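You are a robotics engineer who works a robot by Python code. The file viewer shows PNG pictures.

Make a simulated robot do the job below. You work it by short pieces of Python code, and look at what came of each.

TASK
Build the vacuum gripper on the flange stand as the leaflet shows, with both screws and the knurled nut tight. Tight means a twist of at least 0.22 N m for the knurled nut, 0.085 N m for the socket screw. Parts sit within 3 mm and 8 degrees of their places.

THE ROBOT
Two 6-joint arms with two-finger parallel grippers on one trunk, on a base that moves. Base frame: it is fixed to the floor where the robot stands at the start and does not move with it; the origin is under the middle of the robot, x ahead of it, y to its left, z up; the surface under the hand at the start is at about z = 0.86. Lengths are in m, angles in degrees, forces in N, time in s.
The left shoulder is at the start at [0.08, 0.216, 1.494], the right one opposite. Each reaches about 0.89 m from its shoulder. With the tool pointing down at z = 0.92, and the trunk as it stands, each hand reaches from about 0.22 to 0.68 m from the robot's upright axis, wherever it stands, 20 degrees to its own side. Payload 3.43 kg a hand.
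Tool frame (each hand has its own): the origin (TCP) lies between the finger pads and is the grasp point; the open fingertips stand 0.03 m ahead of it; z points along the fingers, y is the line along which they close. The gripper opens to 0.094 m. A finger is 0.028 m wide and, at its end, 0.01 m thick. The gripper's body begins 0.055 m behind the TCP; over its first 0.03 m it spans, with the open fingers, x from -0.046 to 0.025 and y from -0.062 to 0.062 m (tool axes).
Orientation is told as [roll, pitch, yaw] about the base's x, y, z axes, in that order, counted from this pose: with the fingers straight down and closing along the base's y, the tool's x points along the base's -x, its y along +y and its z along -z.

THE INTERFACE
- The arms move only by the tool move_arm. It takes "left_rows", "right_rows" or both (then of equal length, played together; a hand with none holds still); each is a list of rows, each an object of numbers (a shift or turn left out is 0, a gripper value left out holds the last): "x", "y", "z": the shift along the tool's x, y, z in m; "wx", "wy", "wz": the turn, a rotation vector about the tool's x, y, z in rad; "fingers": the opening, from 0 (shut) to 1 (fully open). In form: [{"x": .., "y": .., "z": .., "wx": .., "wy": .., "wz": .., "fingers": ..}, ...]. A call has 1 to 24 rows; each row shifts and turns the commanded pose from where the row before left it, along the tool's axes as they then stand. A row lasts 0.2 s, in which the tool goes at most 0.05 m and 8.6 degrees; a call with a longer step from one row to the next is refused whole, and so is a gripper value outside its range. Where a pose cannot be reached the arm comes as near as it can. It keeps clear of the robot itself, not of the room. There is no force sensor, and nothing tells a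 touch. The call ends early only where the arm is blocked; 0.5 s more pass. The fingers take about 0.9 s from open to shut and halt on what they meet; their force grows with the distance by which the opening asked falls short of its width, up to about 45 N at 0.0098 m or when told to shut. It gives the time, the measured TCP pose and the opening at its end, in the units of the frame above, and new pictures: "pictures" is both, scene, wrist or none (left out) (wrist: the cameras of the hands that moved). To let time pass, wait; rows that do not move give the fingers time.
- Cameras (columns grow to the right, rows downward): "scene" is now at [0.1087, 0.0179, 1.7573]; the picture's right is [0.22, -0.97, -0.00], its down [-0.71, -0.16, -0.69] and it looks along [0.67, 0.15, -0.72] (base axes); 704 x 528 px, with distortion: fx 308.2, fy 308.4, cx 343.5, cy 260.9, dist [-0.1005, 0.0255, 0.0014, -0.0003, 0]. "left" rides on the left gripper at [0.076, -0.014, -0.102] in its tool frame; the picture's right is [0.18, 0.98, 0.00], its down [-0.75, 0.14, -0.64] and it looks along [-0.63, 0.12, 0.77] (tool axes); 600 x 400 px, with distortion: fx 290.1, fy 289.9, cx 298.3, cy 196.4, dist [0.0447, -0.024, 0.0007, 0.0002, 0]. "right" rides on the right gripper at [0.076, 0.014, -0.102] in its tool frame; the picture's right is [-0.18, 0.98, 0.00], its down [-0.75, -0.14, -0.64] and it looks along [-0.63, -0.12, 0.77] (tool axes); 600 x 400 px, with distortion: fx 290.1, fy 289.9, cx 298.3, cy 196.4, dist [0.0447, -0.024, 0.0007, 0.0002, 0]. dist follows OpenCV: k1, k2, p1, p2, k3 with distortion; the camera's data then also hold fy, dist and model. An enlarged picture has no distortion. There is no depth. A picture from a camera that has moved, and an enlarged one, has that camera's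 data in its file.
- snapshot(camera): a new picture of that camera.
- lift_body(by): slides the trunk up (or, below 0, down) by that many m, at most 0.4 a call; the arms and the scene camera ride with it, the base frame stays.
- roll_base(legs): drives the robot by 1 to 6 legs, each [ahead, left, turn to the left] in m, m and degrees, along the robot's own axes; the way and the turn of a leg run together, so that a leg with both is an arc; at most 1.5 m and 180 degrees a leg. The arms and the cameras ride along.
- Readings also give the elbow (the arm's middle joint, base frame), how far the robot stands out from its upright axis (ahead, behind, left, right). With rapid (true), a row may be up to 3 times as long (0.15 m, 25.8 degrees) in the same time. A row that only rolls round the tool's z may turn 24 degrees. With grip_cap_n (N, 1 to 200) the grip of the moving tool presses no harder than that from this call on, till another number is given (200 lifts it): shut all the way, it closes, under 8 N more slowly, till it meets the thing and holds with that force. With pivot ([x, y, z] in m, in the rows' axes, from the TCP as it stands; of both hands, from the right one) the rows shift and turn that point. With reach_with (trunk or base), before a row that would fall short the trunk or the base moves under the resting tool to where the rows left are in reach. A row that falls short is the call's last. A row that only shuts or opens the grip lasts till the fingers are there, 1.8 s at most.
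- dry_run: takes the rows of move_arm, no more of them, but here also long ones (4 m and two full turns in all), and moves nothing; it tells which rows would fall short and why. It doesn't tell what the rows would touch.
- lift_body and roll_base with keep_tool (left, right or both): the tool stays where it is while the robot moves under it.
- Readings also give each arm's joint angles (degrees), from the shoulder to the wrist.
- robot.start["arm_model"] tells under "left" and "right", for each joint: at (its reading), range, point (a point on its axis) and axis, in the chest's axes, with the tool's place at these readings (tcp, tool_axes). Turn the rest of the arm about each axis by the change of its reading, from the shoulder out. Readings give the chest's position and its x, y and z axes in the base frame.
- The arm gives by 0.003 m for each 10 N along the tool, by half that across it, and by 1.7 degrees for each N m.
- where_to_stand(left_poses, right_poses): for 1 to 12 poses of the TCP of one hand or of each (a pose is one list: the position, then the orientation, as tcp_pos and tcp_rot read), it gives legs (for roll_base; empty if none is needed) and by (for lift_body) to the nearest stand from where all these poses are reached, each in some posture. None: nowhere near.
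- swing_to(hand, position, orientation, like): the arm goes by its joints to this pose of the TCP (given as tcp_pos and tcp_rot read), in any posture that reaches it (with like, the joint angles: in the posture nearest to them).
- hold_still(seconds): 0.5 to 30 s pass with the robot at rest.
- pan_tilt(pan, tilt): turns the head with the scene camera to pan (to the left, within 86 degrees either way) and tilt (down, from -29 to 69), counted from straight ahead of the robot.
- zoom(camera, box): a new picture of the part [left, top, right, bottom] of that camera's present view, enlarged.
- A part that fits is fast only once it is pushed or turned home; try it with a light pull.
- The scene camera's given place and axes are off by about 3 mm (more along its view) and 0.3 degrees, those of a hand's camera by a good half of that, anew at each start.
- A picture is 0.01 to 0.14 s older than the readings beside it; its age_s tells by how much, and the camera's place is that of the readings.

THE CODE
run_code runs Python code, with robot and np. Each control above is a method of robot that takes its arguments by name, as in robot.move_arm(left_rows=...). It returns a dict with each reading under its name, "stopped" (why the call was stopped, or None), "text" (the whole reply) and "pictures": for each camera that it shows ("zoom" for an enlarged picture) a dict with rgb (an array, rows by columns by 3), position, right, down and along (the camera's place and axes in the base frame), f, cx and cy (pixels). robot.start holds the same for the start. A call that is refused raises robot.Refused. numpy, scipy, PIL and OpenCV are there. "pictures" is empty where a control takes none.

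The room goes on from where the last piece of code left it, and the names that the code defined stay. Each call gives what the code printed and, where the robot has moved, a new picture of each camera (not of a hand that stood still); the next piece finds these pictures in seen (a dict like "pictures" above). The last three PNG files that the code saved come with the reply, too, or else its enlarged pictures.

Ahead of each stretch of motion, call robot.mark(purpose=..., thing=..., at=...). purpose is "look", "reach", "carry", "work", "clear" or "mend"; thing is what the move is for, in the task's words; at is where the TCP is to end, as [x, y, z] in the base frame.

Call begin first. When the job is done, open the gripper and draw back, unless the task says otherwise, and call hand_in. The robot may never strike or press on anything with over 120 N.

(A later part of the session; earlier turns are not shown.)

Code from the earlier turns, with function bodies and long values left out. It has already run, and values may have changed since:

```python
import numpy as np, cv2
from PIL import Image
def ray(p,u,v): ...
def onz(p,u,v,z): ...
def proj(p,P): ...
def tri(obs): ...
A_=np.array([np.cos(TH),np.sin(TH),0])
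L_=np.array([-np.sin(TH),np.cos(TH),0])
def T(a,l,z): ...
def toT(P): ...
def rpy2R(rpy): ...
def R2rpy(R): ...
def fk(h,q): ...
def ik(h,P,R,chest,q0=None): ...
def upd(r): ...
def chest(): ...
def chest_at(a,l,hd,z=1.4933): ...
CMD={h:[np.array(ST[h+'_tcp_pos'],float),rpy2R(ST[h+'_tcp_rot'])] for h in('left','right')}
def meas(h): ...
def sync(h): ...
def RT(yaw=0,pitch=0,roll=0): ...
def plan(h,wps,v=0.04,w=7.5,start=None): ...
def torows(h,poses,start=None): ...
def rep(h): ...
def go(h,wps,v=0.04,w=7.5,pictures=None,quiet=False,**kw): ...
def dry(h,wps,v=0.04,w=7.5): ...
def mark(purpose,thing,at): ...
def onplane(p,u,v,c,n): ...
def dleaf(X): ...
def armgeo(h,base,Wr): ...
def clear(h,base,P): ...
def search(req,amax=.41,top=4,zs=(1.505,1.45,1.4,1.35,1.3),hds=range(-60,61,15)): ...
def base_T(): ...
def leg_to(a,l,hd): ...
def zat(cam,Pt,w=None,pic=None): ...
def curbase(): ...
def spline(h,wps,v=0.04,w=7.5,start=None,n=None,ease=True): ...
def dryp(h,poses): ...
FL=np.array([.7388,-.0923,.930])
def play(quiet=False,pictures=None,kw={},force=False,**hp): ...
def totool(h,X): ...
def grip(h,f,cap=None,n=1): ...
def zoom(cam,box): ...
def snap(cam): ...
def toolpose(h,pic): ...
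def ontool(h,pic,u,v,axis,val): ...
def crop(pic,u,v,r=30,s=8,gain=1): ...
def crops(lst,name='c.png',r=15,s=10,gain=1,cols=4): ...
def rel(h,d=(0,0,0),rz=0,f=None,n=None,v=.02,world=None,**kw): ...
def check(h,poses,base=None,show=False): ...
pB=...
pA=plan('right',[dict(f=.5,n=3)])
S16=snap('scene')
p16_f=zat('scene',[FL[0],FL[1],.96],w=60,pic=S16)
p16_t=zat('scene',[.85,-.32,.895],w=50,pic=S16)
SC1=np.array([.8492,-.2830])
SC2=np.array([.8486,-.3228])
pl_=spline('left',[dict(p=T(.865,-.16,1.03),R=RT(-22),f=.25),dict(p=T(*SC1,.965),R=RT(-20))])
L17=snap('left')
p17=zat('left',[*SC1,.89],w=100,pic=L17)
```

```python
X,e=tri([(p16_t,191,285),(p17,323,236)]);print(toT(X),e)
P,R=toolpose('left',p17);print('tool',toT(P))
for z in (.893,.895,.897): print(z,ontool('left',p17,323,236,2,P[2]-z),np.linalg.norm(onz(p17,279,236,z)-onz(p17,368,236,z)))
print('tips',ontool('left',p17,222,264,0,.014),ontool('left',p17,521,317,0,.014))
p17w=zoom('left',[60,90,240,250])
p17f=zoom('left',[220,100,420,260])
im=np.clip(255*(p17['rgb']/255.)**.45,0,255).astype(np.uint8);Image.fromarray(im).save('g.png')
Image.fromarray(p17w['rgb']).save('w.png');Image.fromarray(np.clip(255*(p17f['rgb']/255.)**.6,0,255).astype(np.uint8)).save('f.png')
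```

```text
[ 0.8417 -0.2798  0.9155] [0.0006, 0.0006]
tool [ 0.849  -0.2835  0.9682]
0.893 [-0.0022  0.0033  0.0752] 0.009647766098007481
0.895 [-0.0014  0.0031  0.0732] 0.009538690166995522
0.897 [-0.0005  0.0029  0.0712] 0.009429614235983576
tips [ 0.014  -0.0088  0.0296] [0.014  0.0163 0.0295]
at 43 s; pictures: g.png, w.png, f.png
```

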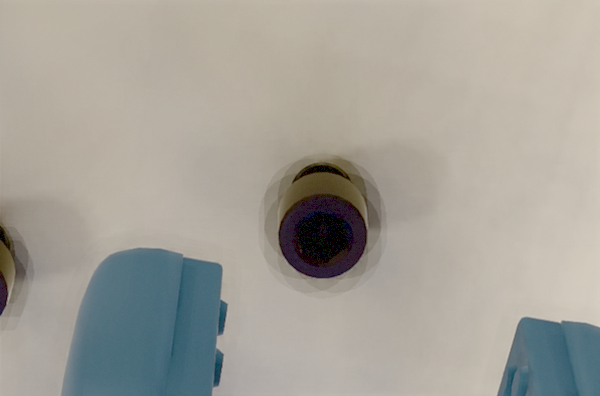

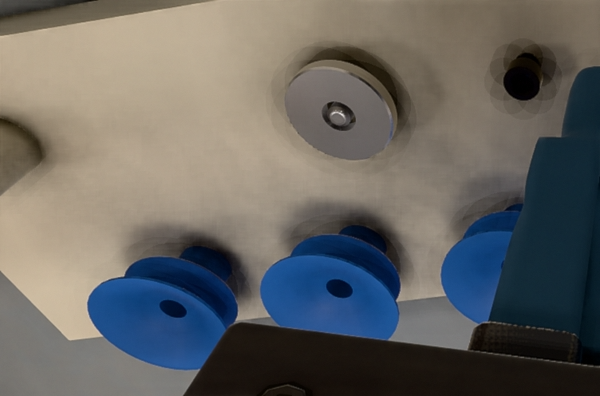

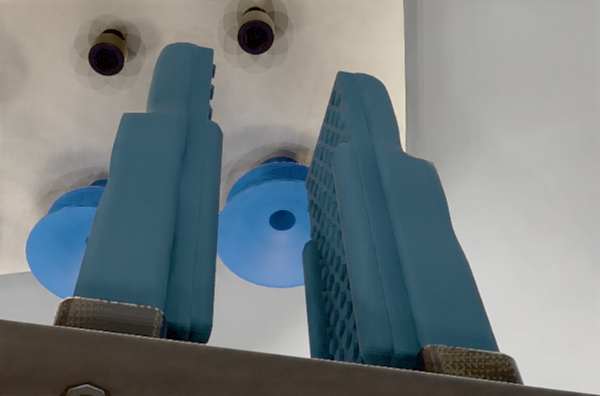

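```python
mark('reach','socket screw',T(*SC1,.9155))
r=play(left=spline('left',[dict(p=CMD['left'][0]+CMD['left'][1]@np.array([-.001,-.0005,.0505]))],v=.02))
p18=zoom('left',[250,95,370,175])
```

```text
left t 43.9 T [ 0.8502 -0.2853  0.9168] rot [0.1, -0.2, -7.5] gap 0.0236 err mm [ 0.3 -1.4  2.3] deg [ 0.1 -0.2 -0.3] q [-45.9, 34.4, 0.0, 43.1, -0.1, -77.4, 25.0] chest z 1.5051
at 44 s; pictures: scene, left, 137_zoom.png
```

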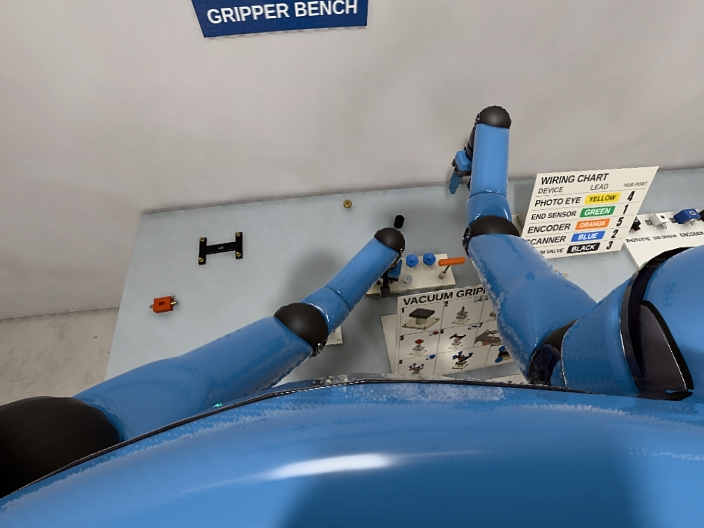

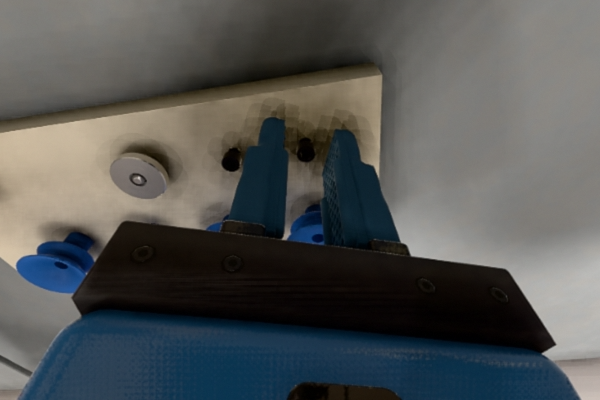

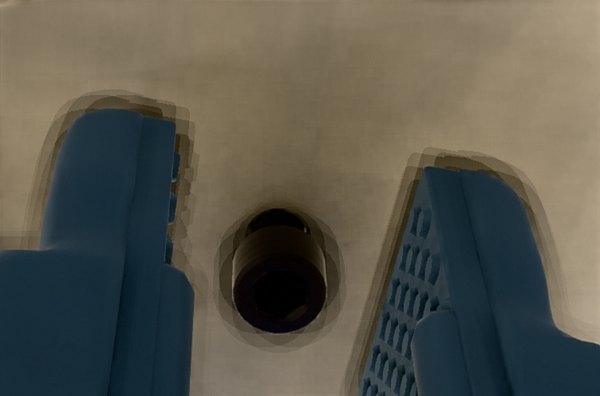

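```python
def bright(pic,name,g=.5): Image.fromarray(np.clip(255*(pic['rgb']/255.)**g,0,255).astype(np.uint8)).save(name)
bright(p18,'g.png')
X,e=tri([(p17,323,236),(p18,279,293)]);print(toT(X),e)
for zt in (.020,.022,.024,.026): print(zt,ontool('left',p18,279,293,2,zt),np.linalg.norm(ontool('left',p18,233,291,2,zt)-ontool('left',p18,326,295,2,zt)))
print(toT(toolpose('left',p18)[0]))
```

```text
[ 0.858  -0.2821  0.8809] [0.0, 0.0]
0.02 [0.0027 0.0036 0.02  ] 0.009174916186948994
0.022 [0.0015 0.0039 0.022 ] 0.00932532464903013
0.024 [0.0002 0.0042 0.024 ] 0.009475733111111256
0.026 [-0.001   0.0045  0.026 ] 0.009626141573192389
[ 0.8488 -0.2851  0.9177]
at 44 s; pictures: g.png
```

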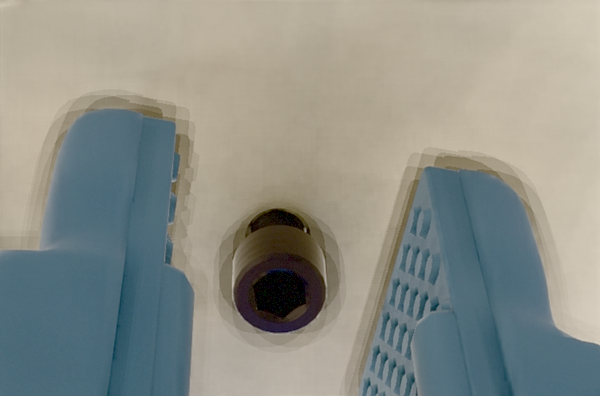

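```python
r=rel('left',(0,.0004,.002),n=1,f=.17)
r=grip('left',0,cap=20)
p19=zoom('left',[250,95,370,175]);bright(p19,'g0.png')
mark('carry','socket screw',T(.7392,-.0612,.975))
r=rel('left',(0,0,-.03),n=3)
p20=zoom('left',[250,95,370,175]);bright(p20,'g.png')
```

```text
left t 44.6 T [ 0.8504 -0.2848  0.9146] rot [0.1, -0.2, -7.5] gap 0.0156 err mm [ 0.3 -1.4  2.1] deg [ 0.1 -0.2 -0.3] q [-45.7, 34.8, 0.0, 42.0, -0.1, -76.6, 24.8] chest z 1.5051  
left t 45.8 T [ 0.85   -0.285   0.9144] rot [0.1, -0.1, -7.6] gap 0.0089 err mm [-0.1 -1.6  1.9] deg [ 0.1 -0.1 -0.4] q [-45.8, 34.9, 0.0, 41.7, -0.1, -76.5, 24.8] chest z 1.5051  
left t 46.8 T [ 0.8486 -0.2856  0.9434] rot [0.1, -0.2, -7.5] gap 0.0089 err mm [-1.5 -2.2  0.9] deg [ 0.1 -0.2 -0.3] q [-45.8, 32.5, 0.0, 51.4, -0.1, -83.7, 24.9] chest z 1.5051
at 47 s; pictures: scene, left, g0.png, g.png
```

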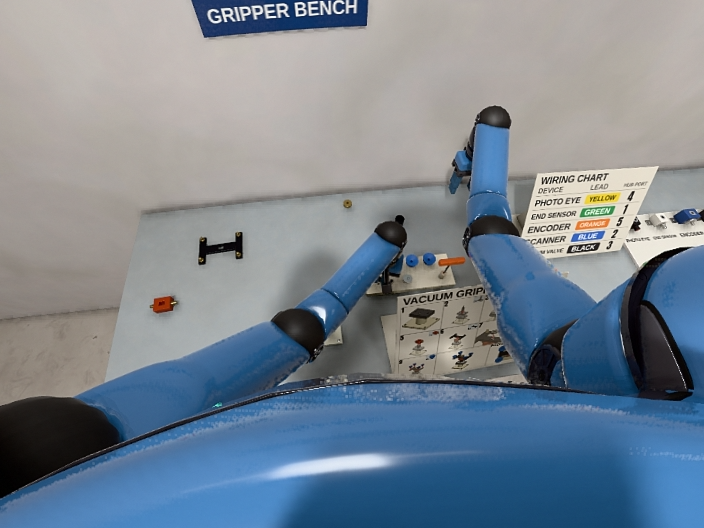

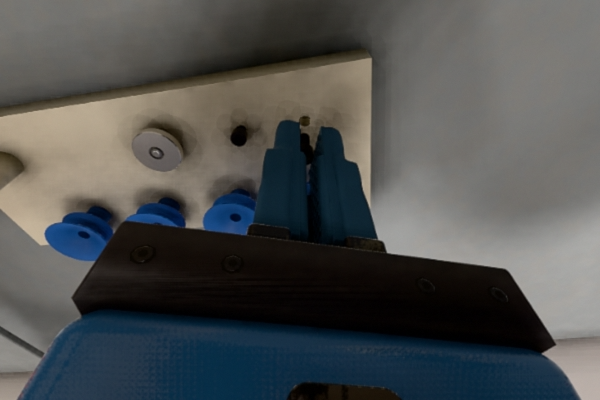

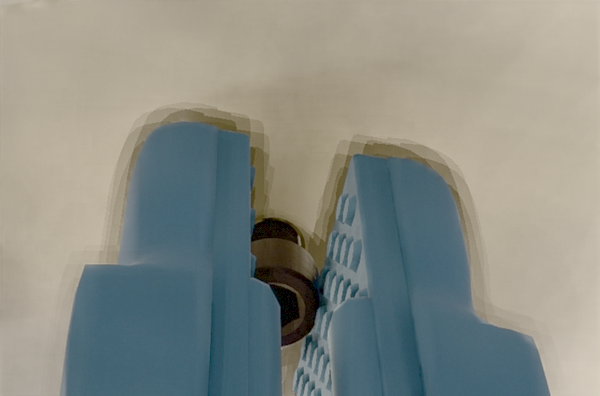

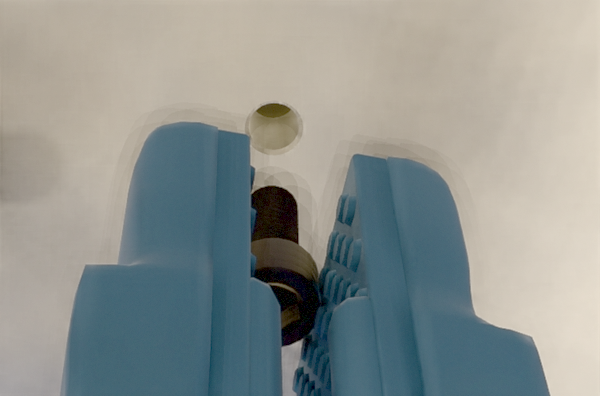

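```python
print('head',ontool('left',p20,274,306,2,.0213))
for zt in (.040,.042,.044,.046): print(zt,ontool('left',p20,273,209,2,zt))
HL=np.array([.7392,-.0612]);HR=np.array([.7385,-.1234])
pl_=spline('left',[dict(p=T(.835,-.20,.99),R=RT(-40)),dict(p=T(.80,-.075,1.0),R=RT(-72)),dict(p=T(.762,-.046,.997),R=RT(-86)),dict(p=T(HL[0],HL[1]+.001,.993),R=RT(-90))],v=.035)
check('left',pl_);print(np.array([toT(p[0]) for p in pl_]))
mark('carry','socket screw',T(*HL,.975))
r=play(left=pl_)
p21=zoom('left',[250,95,370,175]);bright(p21,'g.png',.7)
```

```text
head [0.0003 0.0036 0.0213]
0.04 [0.001  0.0037 0.04  ]
0.042 [-0.     0.004  0.042]
0.044 [-0.0011  0.0042  0.044 ]
0.046 [-0.0022  0.0045  0.046 ]
left n 11 arm clear 0.066@0 hand clear 0.049@0 max j6 108@8 max r 0.627 ikerr 0.0000@4 j7 -61..20
[[ 0.8475 -0.266   0.9557]
 [ 0.8425 -0.2371  0.9754]
 [ 0.8368 -0.2084  0.9882]
 [ 0.8308 -0.179   0.9928]
 [ 0.8251 -0.1476  0.996 ]
 [ 0.8184 -0.117   0.9983]
 [ 0.8093 -0.0904  0.9997]
 [ 0.7961 -0.0704  0.9999]
 [ 0.7772 -0.0531  0.9986]
 [ 0.7542 -0.0481  0.9958]
 [ 0.7392 -0.0602  0.993 ]]
left t 49.5 T [ 0.7383 -0.0618  0.9956] rot [-0.1, 0.0, -77.3] gap 0.0089 err mm [-0.9 -1.6  2.6] deg [-0.   0.1 -0.1] q [-31.2, -6.2, 0.0, 113.6, 0.0, -107.3, -59.5] chest z 1.5059
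at 49 s; pictures: scene, left, g.png
```

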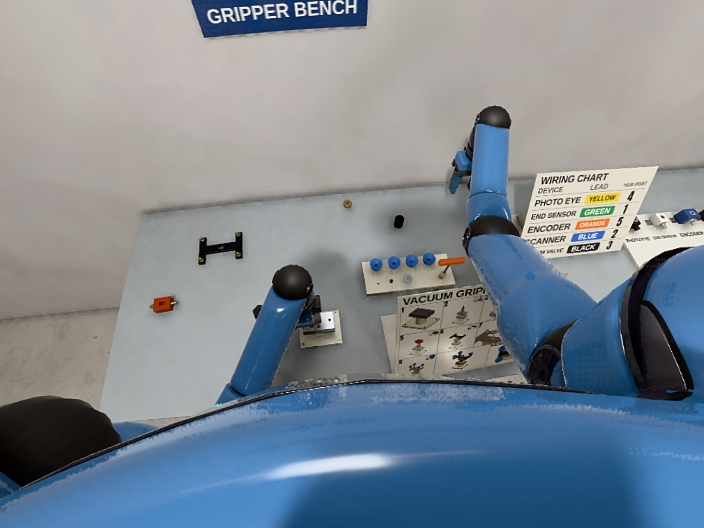

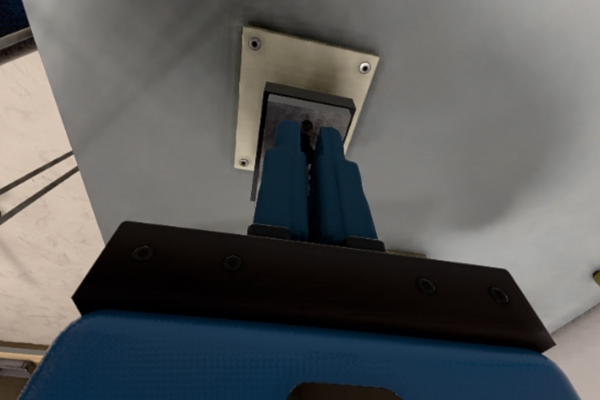

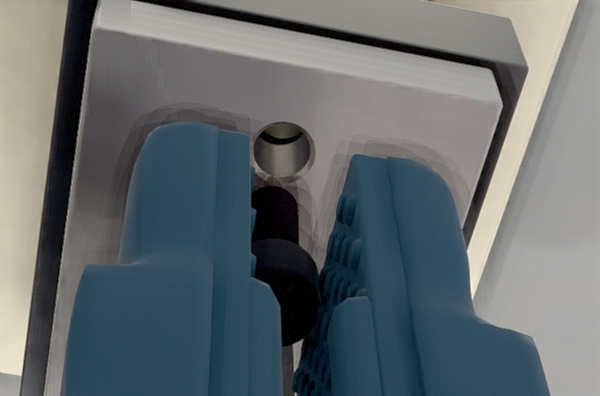

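```python
for zt in (.054,.056,.058): 
    a=ontool('left',p21,95,25,2,zt);b=ontool('left',p21,503,103,2,zt);print(zt,ontool('left',p21,283,152,2,zt),np.linalg.norm(a-b),(a+b)/2)
print(toT(toolpose('left',p21)[0]))
crops([(p21,283,152),(p21,95,25),(p21,503,103)],r=40,s=4,gain=1.5)
```

```text
0.054 [0.0012 0.0051 0.054 ] 0.04705850059229571 [0.012  0.0052 0.054 ]
0.056 [0.0002 0.0054 0.056 ] 0.04766181470245334 [0.0112 0.0054 0.056 ]
0.058 [-0.0008  0.0056  0.058 ] 0.048265128812610976 [0.0104 0.0056 0.058 ]
[ 0.7377 -0.0626  0.9958]
at 49 s; pictures: c.png
```

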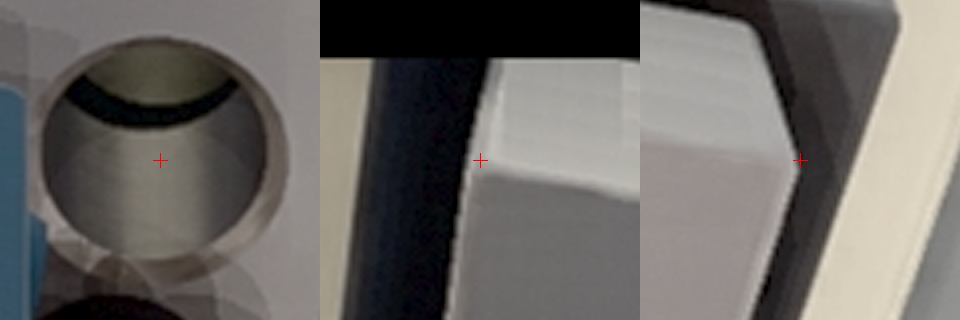

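```python
r=rel('left',(.0004,.0013,.010),n=2)
p22=zoom('left',[250,95,370,175]);bright(p22,'g.png',.7)
```

```text
left t 50.3 T [ 0.7405 -0.0604  0.9851] rot [-0.2, 0.0, -77.2] gap 0.0089 err mm [ 0.  -0.6  2.1] deg [-0.   0.2 -0. ] q [-30.7, -6.3, 0.0, 111.7, 0.1, -105.5, -59.9] chest z 1.5059
at 50 s; pictures: scene, left, g.png
```

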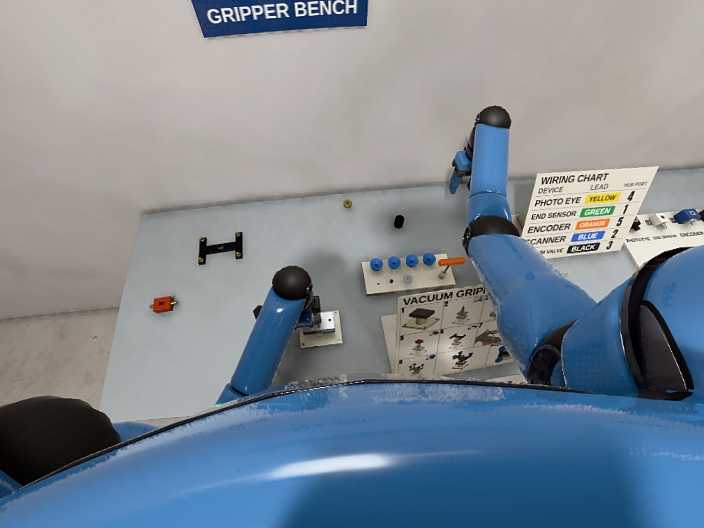

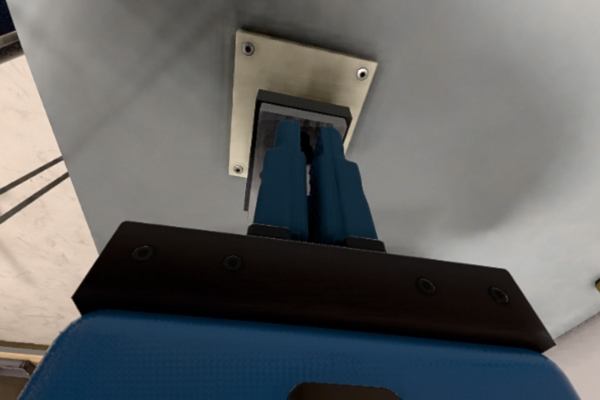

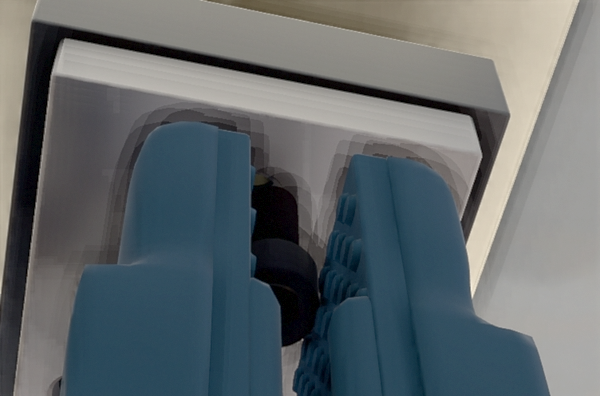

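```python
for zt in (.044,.0455,.047): 
    a=ontool('left',p22,52,75,2,zt);b=ontool('left',p22,483,155,2,zt);print(zt,np.linalg.norm(a-b),(a+b)/2)
print(toT(toolpose('left',p22)[0]))
crops([(p22,262,200),(p22,52,75),(p22,483,155)],r=40,s=4,gain=2)
```

```text
0.044 0.047510500018389065 [0.0099 0.0018 0.044 ]
0.0455 0.04799862159392046 [0.0092 0.002  0.0455]
0.047 0.04848674316945186 [0.0085 0.0022 0.047 ]
[ 0.7405 -0.0604  0.9854]
at 50 s; pictures: c.png
```

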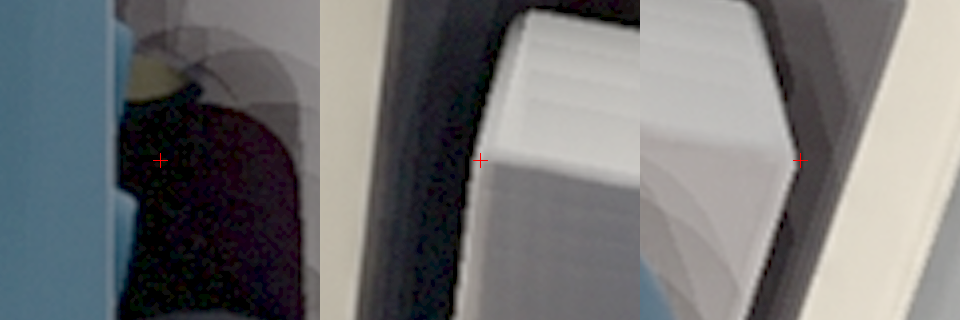

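```python
r=rel('left',(-.0009,-.0014,.0005),n=2)
p23=zoom('left',[250,95,370,175]);bright(p23,'g.png',.7)
def track(p0,p1,u,v,r=18,R=60):
    a=cv2.cvtColor(p0['rgb'],cv2.COLOR_RGB2GRAY).astype(np.float32);b=cv2.cvtColor(p1['rgb'],cv2.COLOR_RGB2GRAY).astype(np.float32)
    a=cv2.copyMakeBorder(a,100,100,100,100,cv2.BORDER_REPLICATE);b=cv2.copyMakeBorder(b,100,100,100,100,cv2.BORDER_REPLICATE)
    ui,vi=int(round(u)),int(round(v));t=a[vi+100-r:vi+101+r,ui+100-r:ui+101+r];s=b[vi+100-R:vi+101+R,ui+100-R:ui+101+R]
    m=cv2.matchTemplate(s,t,cv2.TM_CCOEFF_NORMED);j,i=np.unravel_index(m.argmax(),m.shape)
    di=dj=0
    if 0<i<m.shape[1]-1 and 0<j<m.shape[0]-1:
        di=.5*(m[j,i-1]-m[j,i+1])/(m[j,i-1]-2*m[j,i]+m[j,i+1]);dj=.5*(m[j-1,i]-m[j+1,i])/(m[j-1,i]-2*m[j,i]+m[j+1,i])
    return u+i+di-(R-r),v+j+dj-(R-r),float(m.max())
def pair(h,pic,a,b,width):
    "middle of two points that lie level and a known width apart, in the tool frame"
    from scipy.optimize import brentq
    z=brentq(lambda z:np.linalg.norm(ontool(h,pic,*a[:2],2,z)-ontool(h,pic,*b[:2],2,z))-width,-.05,.3)
    return (ontool(h,pic,*a[:2],2,z)+ontool(h,pic,*b[:2],2,z))/2
a=track(p22,p23,52,75);b=track(p22,p23,483,155);print(a,b,pair('left',p23,a,b,.0477))
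```

```text
left t 50.8 T [ 0.7392 -0.0614  0.9838] rot [-0.2, 0.0, -77.2] gap 0.0089 err mm [ 0.1 -0.7  1.3] deg [-0.   0.2 -0. ] q [-30.9, -6.4, 0.0, 111.7, 0.1, -105.4, -59.6] chest z 1.5059  
(np.float64(66.24695996940136), np.float64(72.2394602894783), 0.9954355359077454) (np.float64(497.84086325764656), np.float64(150.98612694628537), 0.9882379770278931) [0.0103 0.0034 0.0445]
at 51 s; pictures: scene, g.png
```

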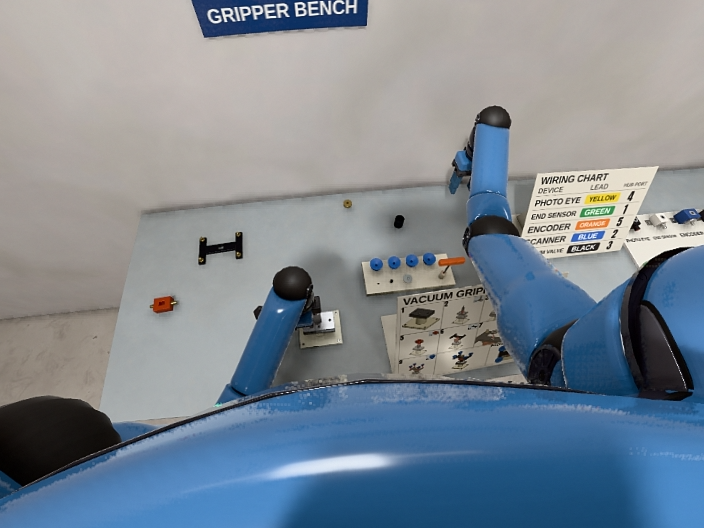

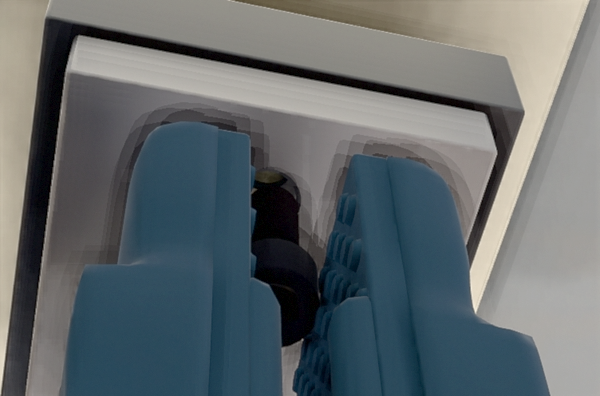

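```python
p,R=CMD['left']
r=play(left=plan('left',[dict(p=p+R@np.array([-.0006,-.0006,.001]),n=1),dict(p=p+R@np.array([-.0006,-.0006,.0115]),n=4)]))
p24=zoom('left',[250,95,370,175]);bright(p24,'g.png',.6)
```

```text
left t 52.3 T [ 0.7399 -0.0615  0.9718] rot [0.0, 0.0, -77.2] gap 0.0089 err mm [ 1.4 -0.2  0.8] deg [ 0.  0. -0.] q [-31.1, -6.7, 0.0, 109.9, -0.1, -103.1, -59.5] chest z 1.505
at 52 s; pictures: scene, left, g.png
```

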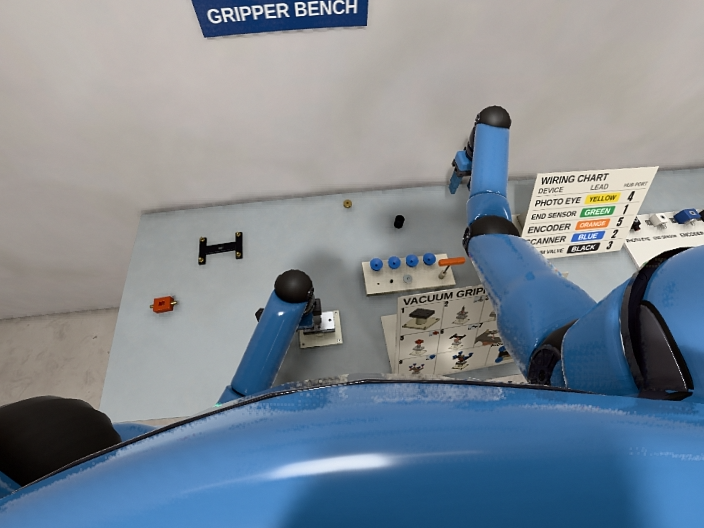

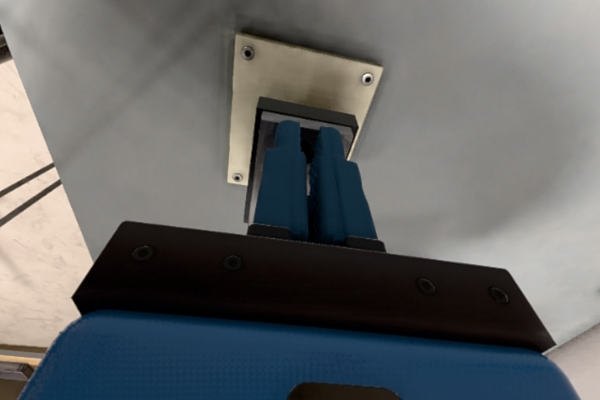

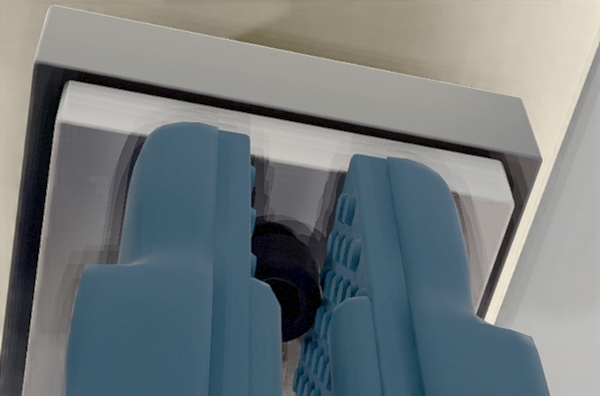

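```python
p0=CMD['left'][0]
pA=plan('left',[dict(f=.25,n=2)])
pB=spline('left',[dict(p=p0+T(0,.001,.028)),dict(p=T(.775,-.045,1.008),R=RT(-80)),dict(p=T(.82,-.11,1.005),R=RT(-55)),dict(p=T(.845,-.25,.985),R=RT(-15)),dict(p=T(SC2[0],SC2[1],.95),R=RT(0))])
check('left',pA+pB);print(np.array([toT(p[0]) for p in pB]))
mark('reach','socket screw',T(*SC2,.9145))
r=play(left=pA+pB)
S25=snap('scene')
p25_f=zat('scene',[FL[0],FL[1],.96],w=60,pic=S25)
p25=zoom('left',[250,80,370,160]);bright(p25,'g.png',.6);Image.fromarray(p25_f['rgb']).save('f.png')
dry('left',[dict(p=CMD['left'][0]-[0,0,.0365],n=3)])
```

```text
left n 16 arm clear 0.046@15 hand clear 0.034@13 max j6 109@3 max r 0.665 ikerr 0.0000@2 j7 -60..48
[[ 0.7384 -0.0606  0.9967]
 [ 0.7603 -0.0484  1.0067]
 [ 0.7843 -0.0491  1.0079]
 [ 0.7996 -0.0659  1.0073]
 [ 0.8113 -0.0888  1.0062]
 [ 0.8206 -0.1115  1.0049]
 [ 0.8279 -0.1334  1.0032]
 [ 0.8333 -0.1569  1.0007]
 [ 0.8374 -0.1821  0.9974]
 [ 0.8407 -0.209   0.9931]
 [ 0.8437 -0.2375  0.9877]
 [ 0.8465 -0.2686  0.9787]
 [ 0.8481 -0.3041  0.9604]
 [ 0.8486 -0.3228  0.95  ]]
left t 56.5 T [ 0.8479 -0.3215  0.9512] rot [0.1, 0.0, 12.8] gap 0.0235 err mm [-0.7  1.3  1.2] deg [ 0.1  0.  -0. ] q [-48.5, 39.5, 0.0, 40.3, 0.0, -79.8, 47.7] chest z 1.5046  
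every row is in reach
at 57 s; pictures: scene, left, g.png, f.png
```

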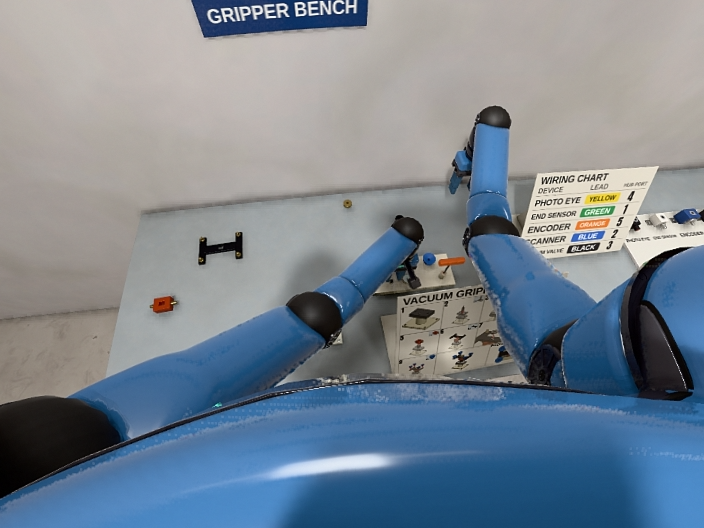

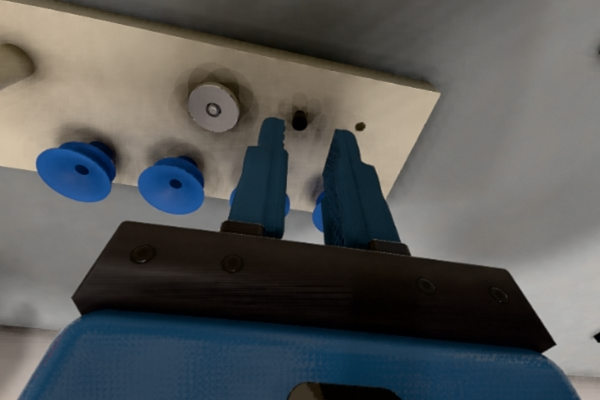

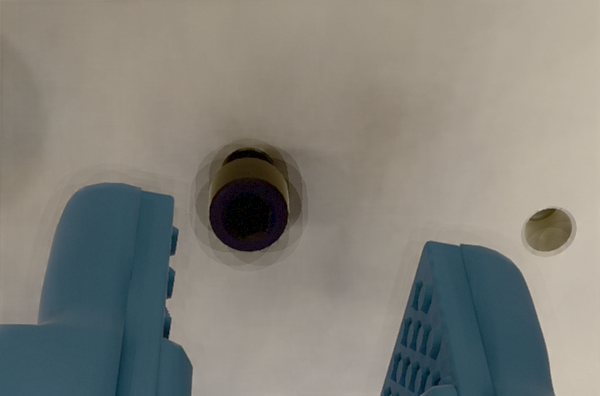

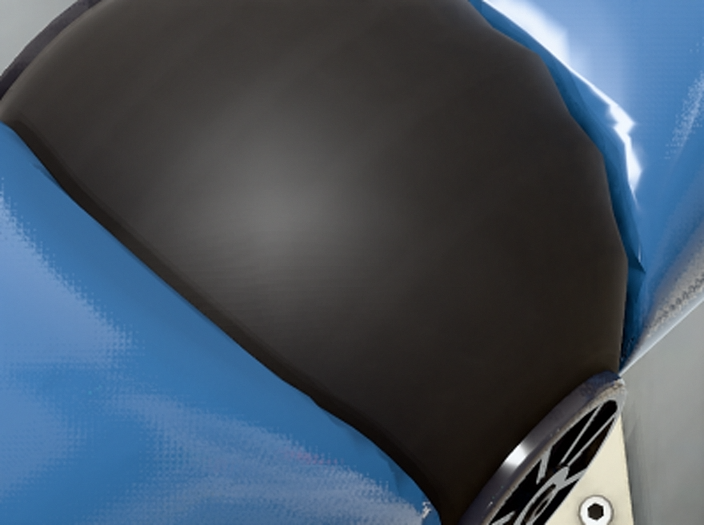

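```python
s=ontool('left',p25,248,215,2,.0577);print(s)
L25=snap('left');p25w=zoom('left',[20,60,260,220])
r=rel('left',(s[0]-.0003,s[1]-.004+.0008,.0365),n=3,f=.2)
p26=zoom('left',[250,95,370,175]);bright(p26,'g.png',.6)
```

```text
[0.     0.0012 0.0577]
left t 58.0 T [ 0.8467 -0.324   0.9154] rot [0.0, -0.1, 12.6] gap 0.0188 err mm [-2.2  0.8  1.9] deg [ 0.  -0.1 -0.2] q [-48.8, 49.0, 0.0, 14.3, -0.2, -63.2, 48.1] chest z 1.5061
at 58 s; pictures: scene, left, g.png
```

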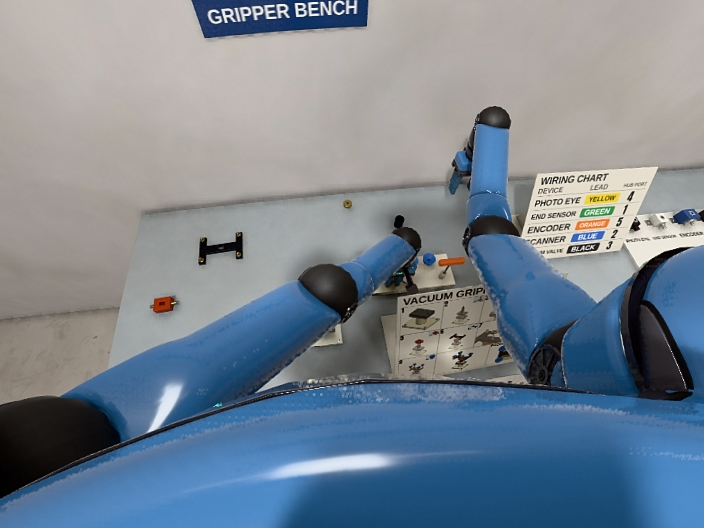

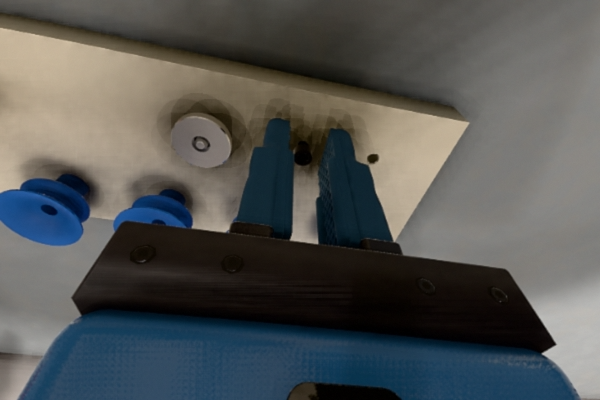

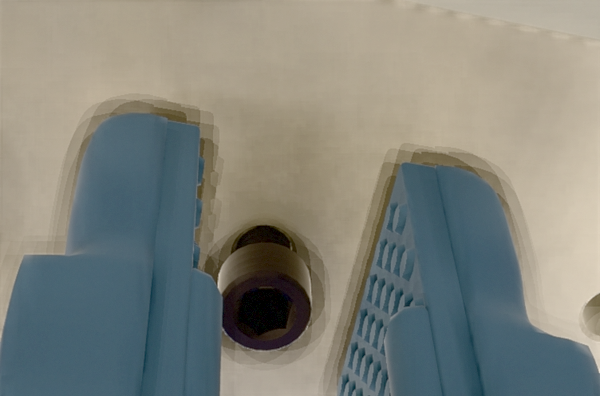

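```python
r=rel('left',(0,-.0007,.0005),n=1)
r=grip('left',0,cap=20)
mark('carry','socket screw',T(*HR,.975))
p0=CMD['left'][0]
pA=plan('left',[dict(p=p0+[0,0,.018],n=2)])
pB=spline('left',[dict(p=p0+T(0,.002,.04)),dict(p=T(.845,-.24,.985),R=RT(3)),dict(p=T(.815,-.16,.995),R=RT(35)),dict(p=T(.765,-.138,.995),R=RT(75)),dict(p=T(HR[0],HR[1]-.001,.99),R=RT(90))],v=.035,start=pA[-1][:2])
check('left',pA+pB);print(np.array([toT(p[0]) for p in pB]))
r=play(left=pA+pB)
p27=zoom('left',[250,95,370,175]);bright(p27,'g.png',.7)
```

```text
left t 58.2 T [ 0.8468 -0.3244  0.9152] rot [0.0, -0.1, 12.6] gap 0.0188 err mm [-2.1  1.1  2.2] deg [ 0.  -0.1 -0.2] q [-48.8, 49.0, 0.0, 14.3, -0.2, -63.2, 48.1] chest z 1.5061  
left t 59.5 T [ 0.8464 -0.3245  0.9153] rot [0.0, -0.1, 12.5] gap 0.0089 err mm [-2.4  1.   2.3] deg [ 0.  -0.1 -0.3] q [-48.9, 49.4, 0.0, 13.6, -0.2, -62.8, 48.2] chest z 1.5062  
left n 18 arm clear 0.043@1 hand clear 0.037@5 max j6 106@15 max r 0.682 ikerr 0.0000@16 j7 46..129
[[ 0.8489 -0.3237  0.952 ]
 [ 0.8487 -0.3015  0.9695]
 [ 0.8472 -0.2612  0.9809]
 [ 0.8434 -0.2319  0.9864]
 [ 0.8381 -0.2084  0.9899]
 [ 0.8315 -0.187   0.9926]
 [ 0.8239 -0.1701  0.9944]
 [ 0.8151 -0.1601  0.995 ]
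 [ 0.8061 -0.1551  0.995 ]
 [ 0.7975 -0.1512  0.995 ]
 [ 0.7889 -0.1478  0.995 ]
 [ 0.7798 -0.1443  0.995 ]
 [ 0.7699 -0.1402  0.995 ]
 [ 0.7586 -0.1349  0.9945]
 [ 0.7455 -0.1281  0.9916]
 [ 0.7385 -0.1244  0.99  ]]
left t 63.5 T [ 0.7378 -0.1227  0.9934] rot [-0.2, 0.1, 102.7] gap 0.0088 err mm [-0.7  1.7  3.4] deg [-0.1 -0.2 -0.1] q [-40.0, -1.1, 0.0, 107.4, -0.1, -106.1, 129.2] chest z 1.5082
at 64 s; pictures: scene, left, g.png
```

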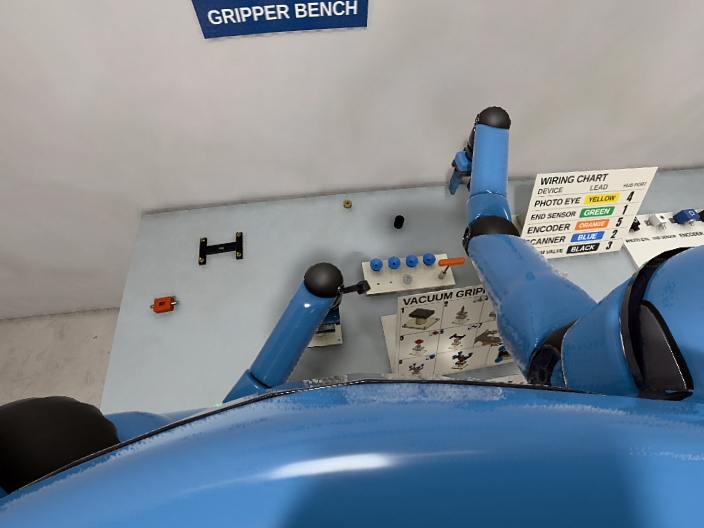

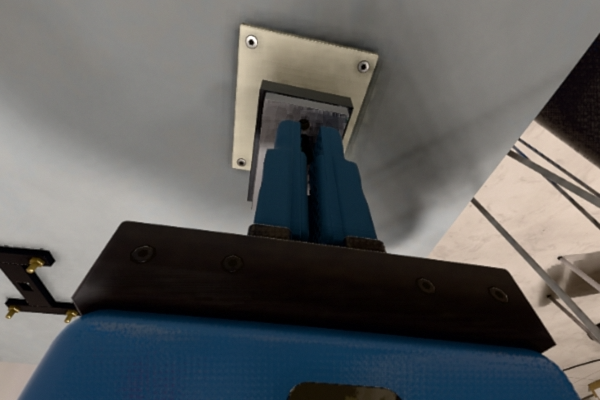

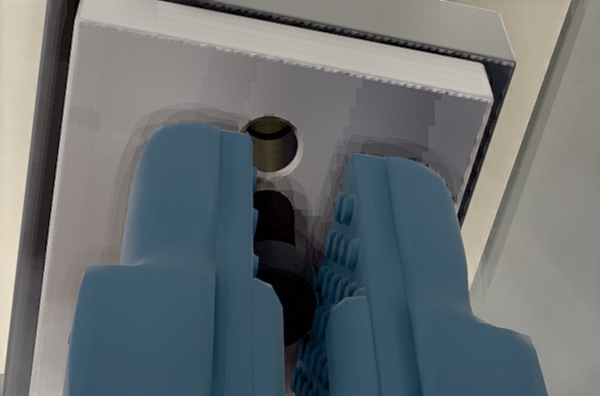

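```python
m=pair('left',p27,(77,17),(493,99),.0477);hole=ontool('left',p27,270,147,2,m[2]);tip=ontool('left',p27,271,213,2,.0425);print(m,hole,tip)
d=hole-tip
r=rel('left',(d[0]*.7,d[1]*.7,d[2]-.003),n=2)
p28=zoom('left',[250,95,370,175]);bright(p28,'g.png',.7)
a=track(p27,p28,77,17,r=15,R=80);b=track(p27,p28,493,99,r=15,R=80);m2=pair('left',p28,a,b,.0477);print(a,b,m2,'left to go',m2-m+hole-tip)
```

```text
[0.0126 0.0034 0.0535] [0.0017 0.0035 0.0535] [-0.0008  0.0039  0.0425]
left t 64.2 T [ 0.7379 -0.1253  0.9851] rot [-0.2, 0.1, 102.7] gap 0.0088 err mm [-0.9  0.9  3.1] deg [-0.1 -0.2 -0.1] q [-40.2, -1.0, 0.0, 105.9, -0.1, -104.7, 129.3] chest z 1.5082  
(np.float64(74.04653378203511), np.float64(67.88971675932407), 0.9937366247177124) (np.float64(501.3711733818054), np.float64(147.8194386959076), 0.9679511785507202) [0.0102 0.0041 0.0461] left to go [0.0001 0.0002 0.0036]
at 64 s; pictures: scene, left, g.png
```

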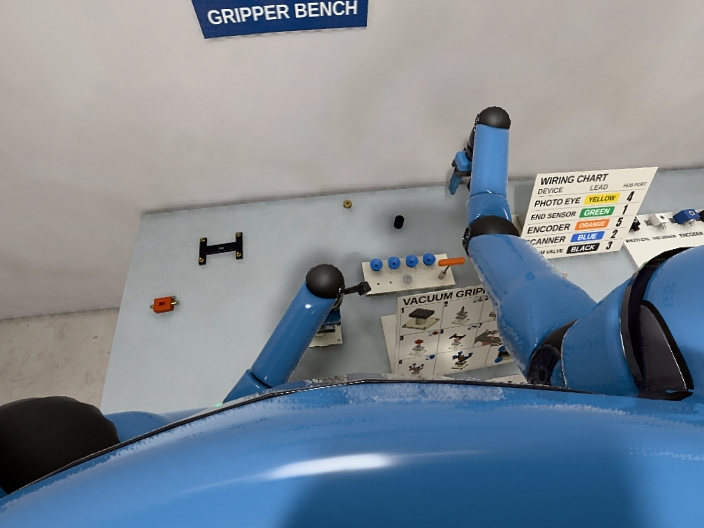

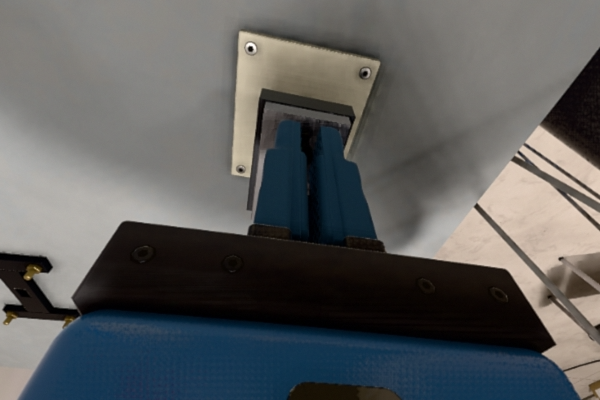

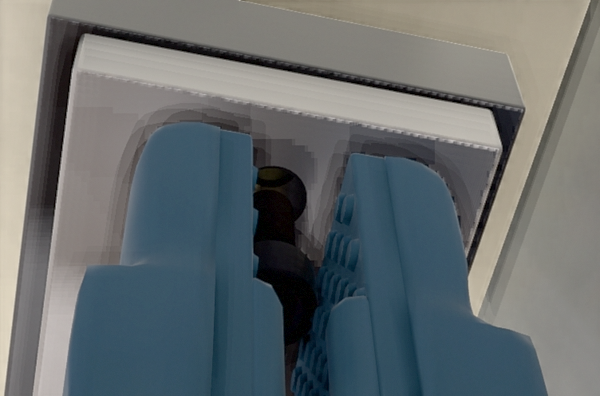

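```python
r=rel('left',(.0001,.0002,.0125),n=4)
p29=zoom('left',[250,95,370,175]);bright(p29,'g.png',.6)
```

```text
left t 65.4 T [ 0.7382 -0.1256  0.9727] rot [-0.4, 0.0, 102.5] gap 0.0083 err mm [-0.4  0.7  3.2] deg [ 0.1 -0.4 -0.3] q [-40.2, -1.2, 0.0, 104.1, -0.1, -102.5, 129.3] chest z 1.5083
at 65 s; pictures: scene, left, g.png
```

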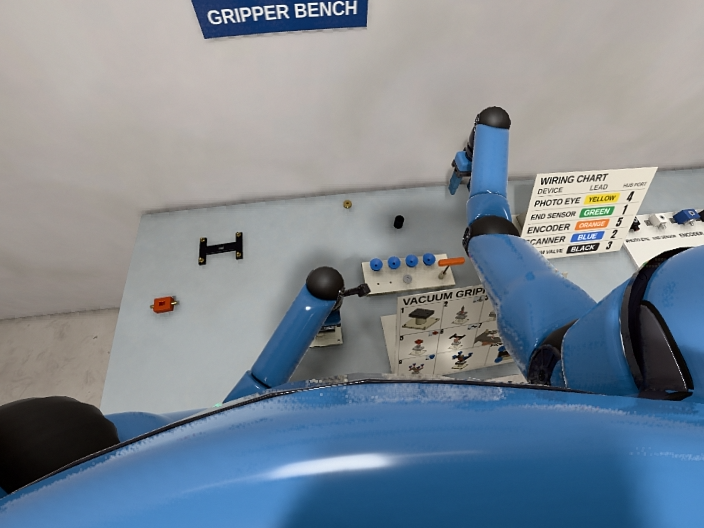

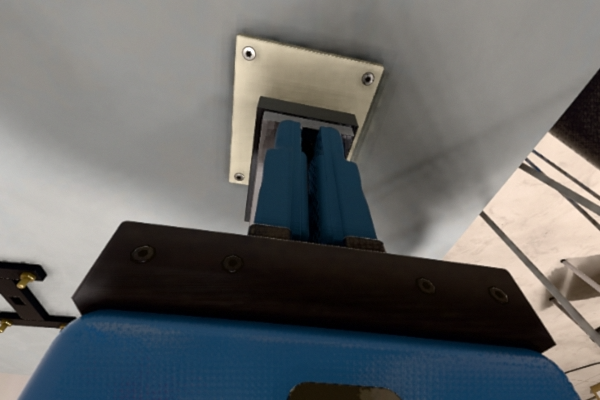

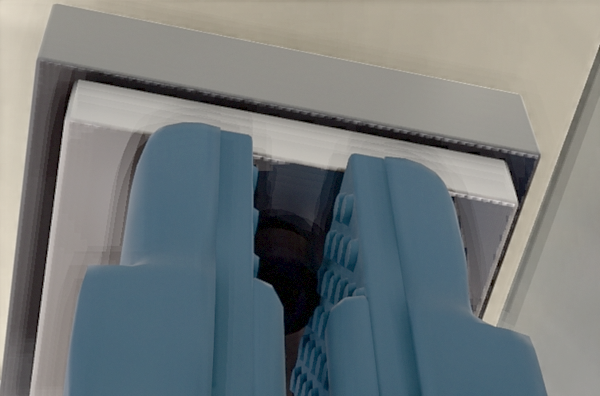

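```python
p0=CMD['left'][0]
pA=plan('left',[dict(f=.25,n=2)])
pB=spline('left',[dict(p=p0+T(0,-.001,.028)),dict(p=T(.785,-.13,1.008),R=RT(78),f=.25),dict(p=T(.84,-.07,1.02),R=RT(20,-8),f=1),dict(p=T(.842,.031,1.03),R=RT(-58,-35),f=1)],w=8.2)
check('left',pA+pB);print(np.array([toT(p[0]) for p in pB[:6]]))
B_=(.21,-.119,.6,1.507)
check('right',[(T(.853,-.487,z),RT(90),None) for z in (1.0,1.03,1.06)]+[(T(*HL,1.09),RT(0),None),(T(*HR,1.09),RT(0),None),(T(*HR,1.06),RT(0),None)],base=B_,show=True)
```

```text
left n 23 arm clear 0.117@0 hand clear 0.046@2 max j6 108@3 max r 0.494 ikerr 0.0000@18 j7 -60..130
[[ 0.7386 -0.1273  0.9949]
 [ 0.7642 -0.1297  1.0052]
 [ 0.789  -0.1286  1.009 ]
 [ 0.8001 -0.1234  1.0115]
 [ 0.81   -0.1166  1.0135]
 [ 0.8187 -0.1086  1.0152]]
right n 6 arm clear 0.047@0 hand clear 0.076@0 max j6 115@4 max r 0.655 ikerr 0.0000@4 j7 -105..31
[[   0.0468    0.0764   86.95      0.6554    0.     -105.2701    0.0001]
 [   0.061     0.0799   93.1193    0.6422    0.     -105.2699    0.0001]
 [   0.0759    0.0769   98.5764    0.63      0.     -105.2697    0.0001]
 [   0.156     0.151   111.5043    0.5652    0.       31.3508    0.0146]
 [   0.1305    0.0896  114.6449    0.5374    0.       25.2174    0.0132]
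 [   0.1199    0.0879  109.8576    0.5499    0.       25.2168    0.0127]]
at 65 s; pictures: none, as the robot has not moved
```

```python
pB=spline('left',[dict(p=p0+T(0,-.001,.028)),dict(p=T(.785,-.13,1.008),R=RT(78),f=.25),dict(p=T(.85,-.06,1.02),R=RT(20,-8),f=1),dict(p=T(.867,.055,1.03),R=RT(-58,-35),f=1)],w=8.2)
check('left',pA+pB)
mark('clear','socket screw',T(.867,.055,1.03))
r=play(left=pA+pB)
S30=snap('scene');p30_f=zat('scene',[FL[0],FL[1],.96],w=50,pic=S30);p30_d=zat('scene',[.853,-.487,.96],w=60,pic=S30)
```

```text
left n 23 arm clear 0.117@0 hand clear 0.046@2 max j6 108@3 max r 0.497 ikerr 0.0000@18 j7 -63..130
left t 70.8 T [0.8666 0.0558 1.0324] rot [0.2, -35.2, -45.5] gap 0.0939 err mm [-0.4  0.8  2.4] deg [-0.  -0.3 -0.2] q [9.6, -2.0, 0.0, 108.9, 32.5, -91.8, -63.0] chest z 1.5082
at 71 s; pictures: scene, left, 194_zoom.png, 195_zoom.png
```

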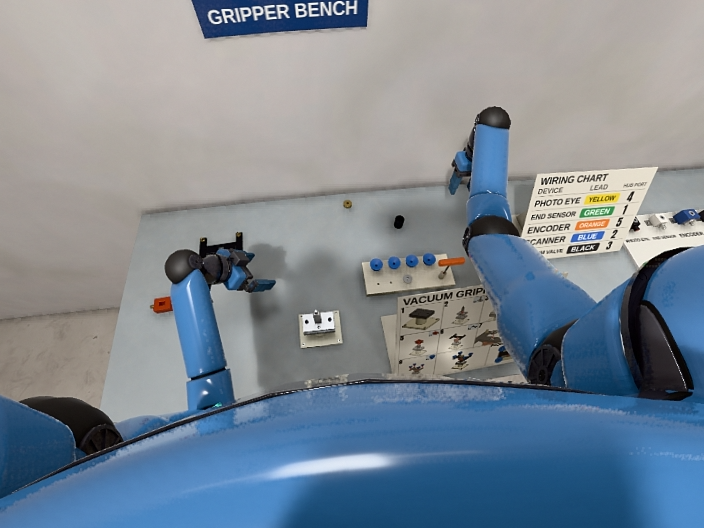

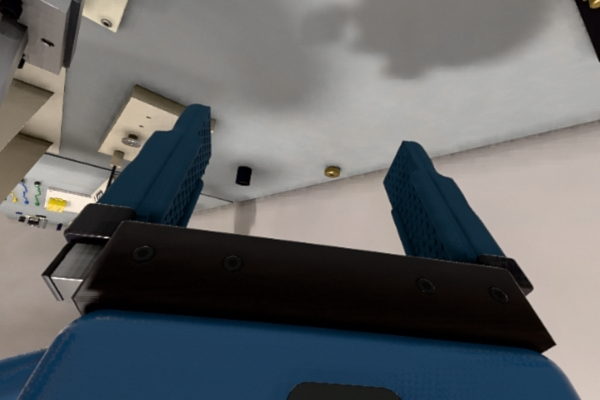

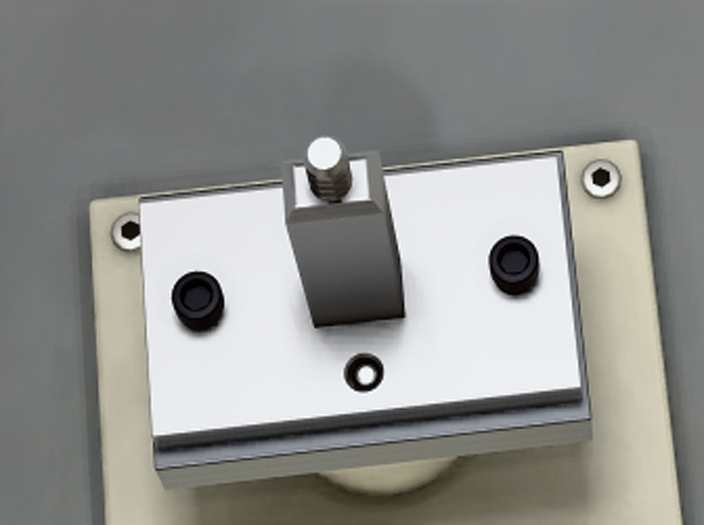

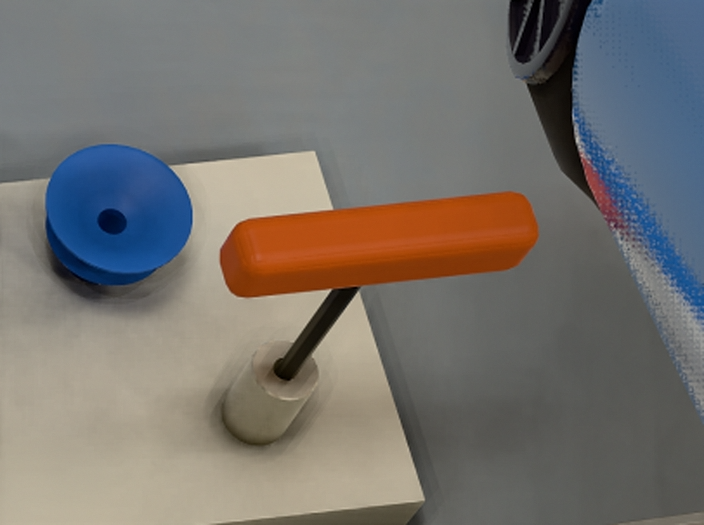

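```python
def rectify(pic,c,z,half=.007,n=400):
    "top view of a level patch; up is +a, left is +l"
    g=np.linspace(half,-half,n);aa,ll=np.meshgrid(g,g,indexing='ij')
    P=(c[0]+aa).reshape(-1,1)*A_+(c[1]+ll).reshape(-1,1)*L_+np.array([0,0,z])
    uv=proj(pic,P).astype(np.float32).reshape(n,n,2)
    return cv2.remap(pic['rgb'],uv[...,0],uv[...,1],cv2.INTER_CUBIC)
def gam(im,g=.5): return np.clip(255*(im/255.)**g,0,255).astype(np.uint8)
cL=toT(onz(p30_f,197,295,.951));cR=toT(onz(p30_f,514,259,.951));print(cL,cR)
acc=np.mean([zat('scene',[FL[0],FL[1],.96],w=50,pic=S30)['rgb'].astype(float) for i in range(4)],0)
pp=dict(p30_f);pp['rgb']=acc.astype(np.float32)
Image.fromarray(np.hstack([gam(np.clip(rectify(pp,c,.951)*3,0,255),.8) for c in(cL,cR)])).save('hex.png')
p30_l=zoom('left',[70,110,190,230]);Image.fromarray(p30_l['rgb']).save('l.png')
p30_H=zat('scene',[1.057,.213,.87],w=60,pic=S30)
p30_red=zat('scene',[.871,.384,.87],w=50,pic=S30)
```

```text
[ 0.7389 -0.0616  0.951 ] [ 0.7381 -0.1237  0.951 ]
at 71 s; pictures: hex.png, l.png
```

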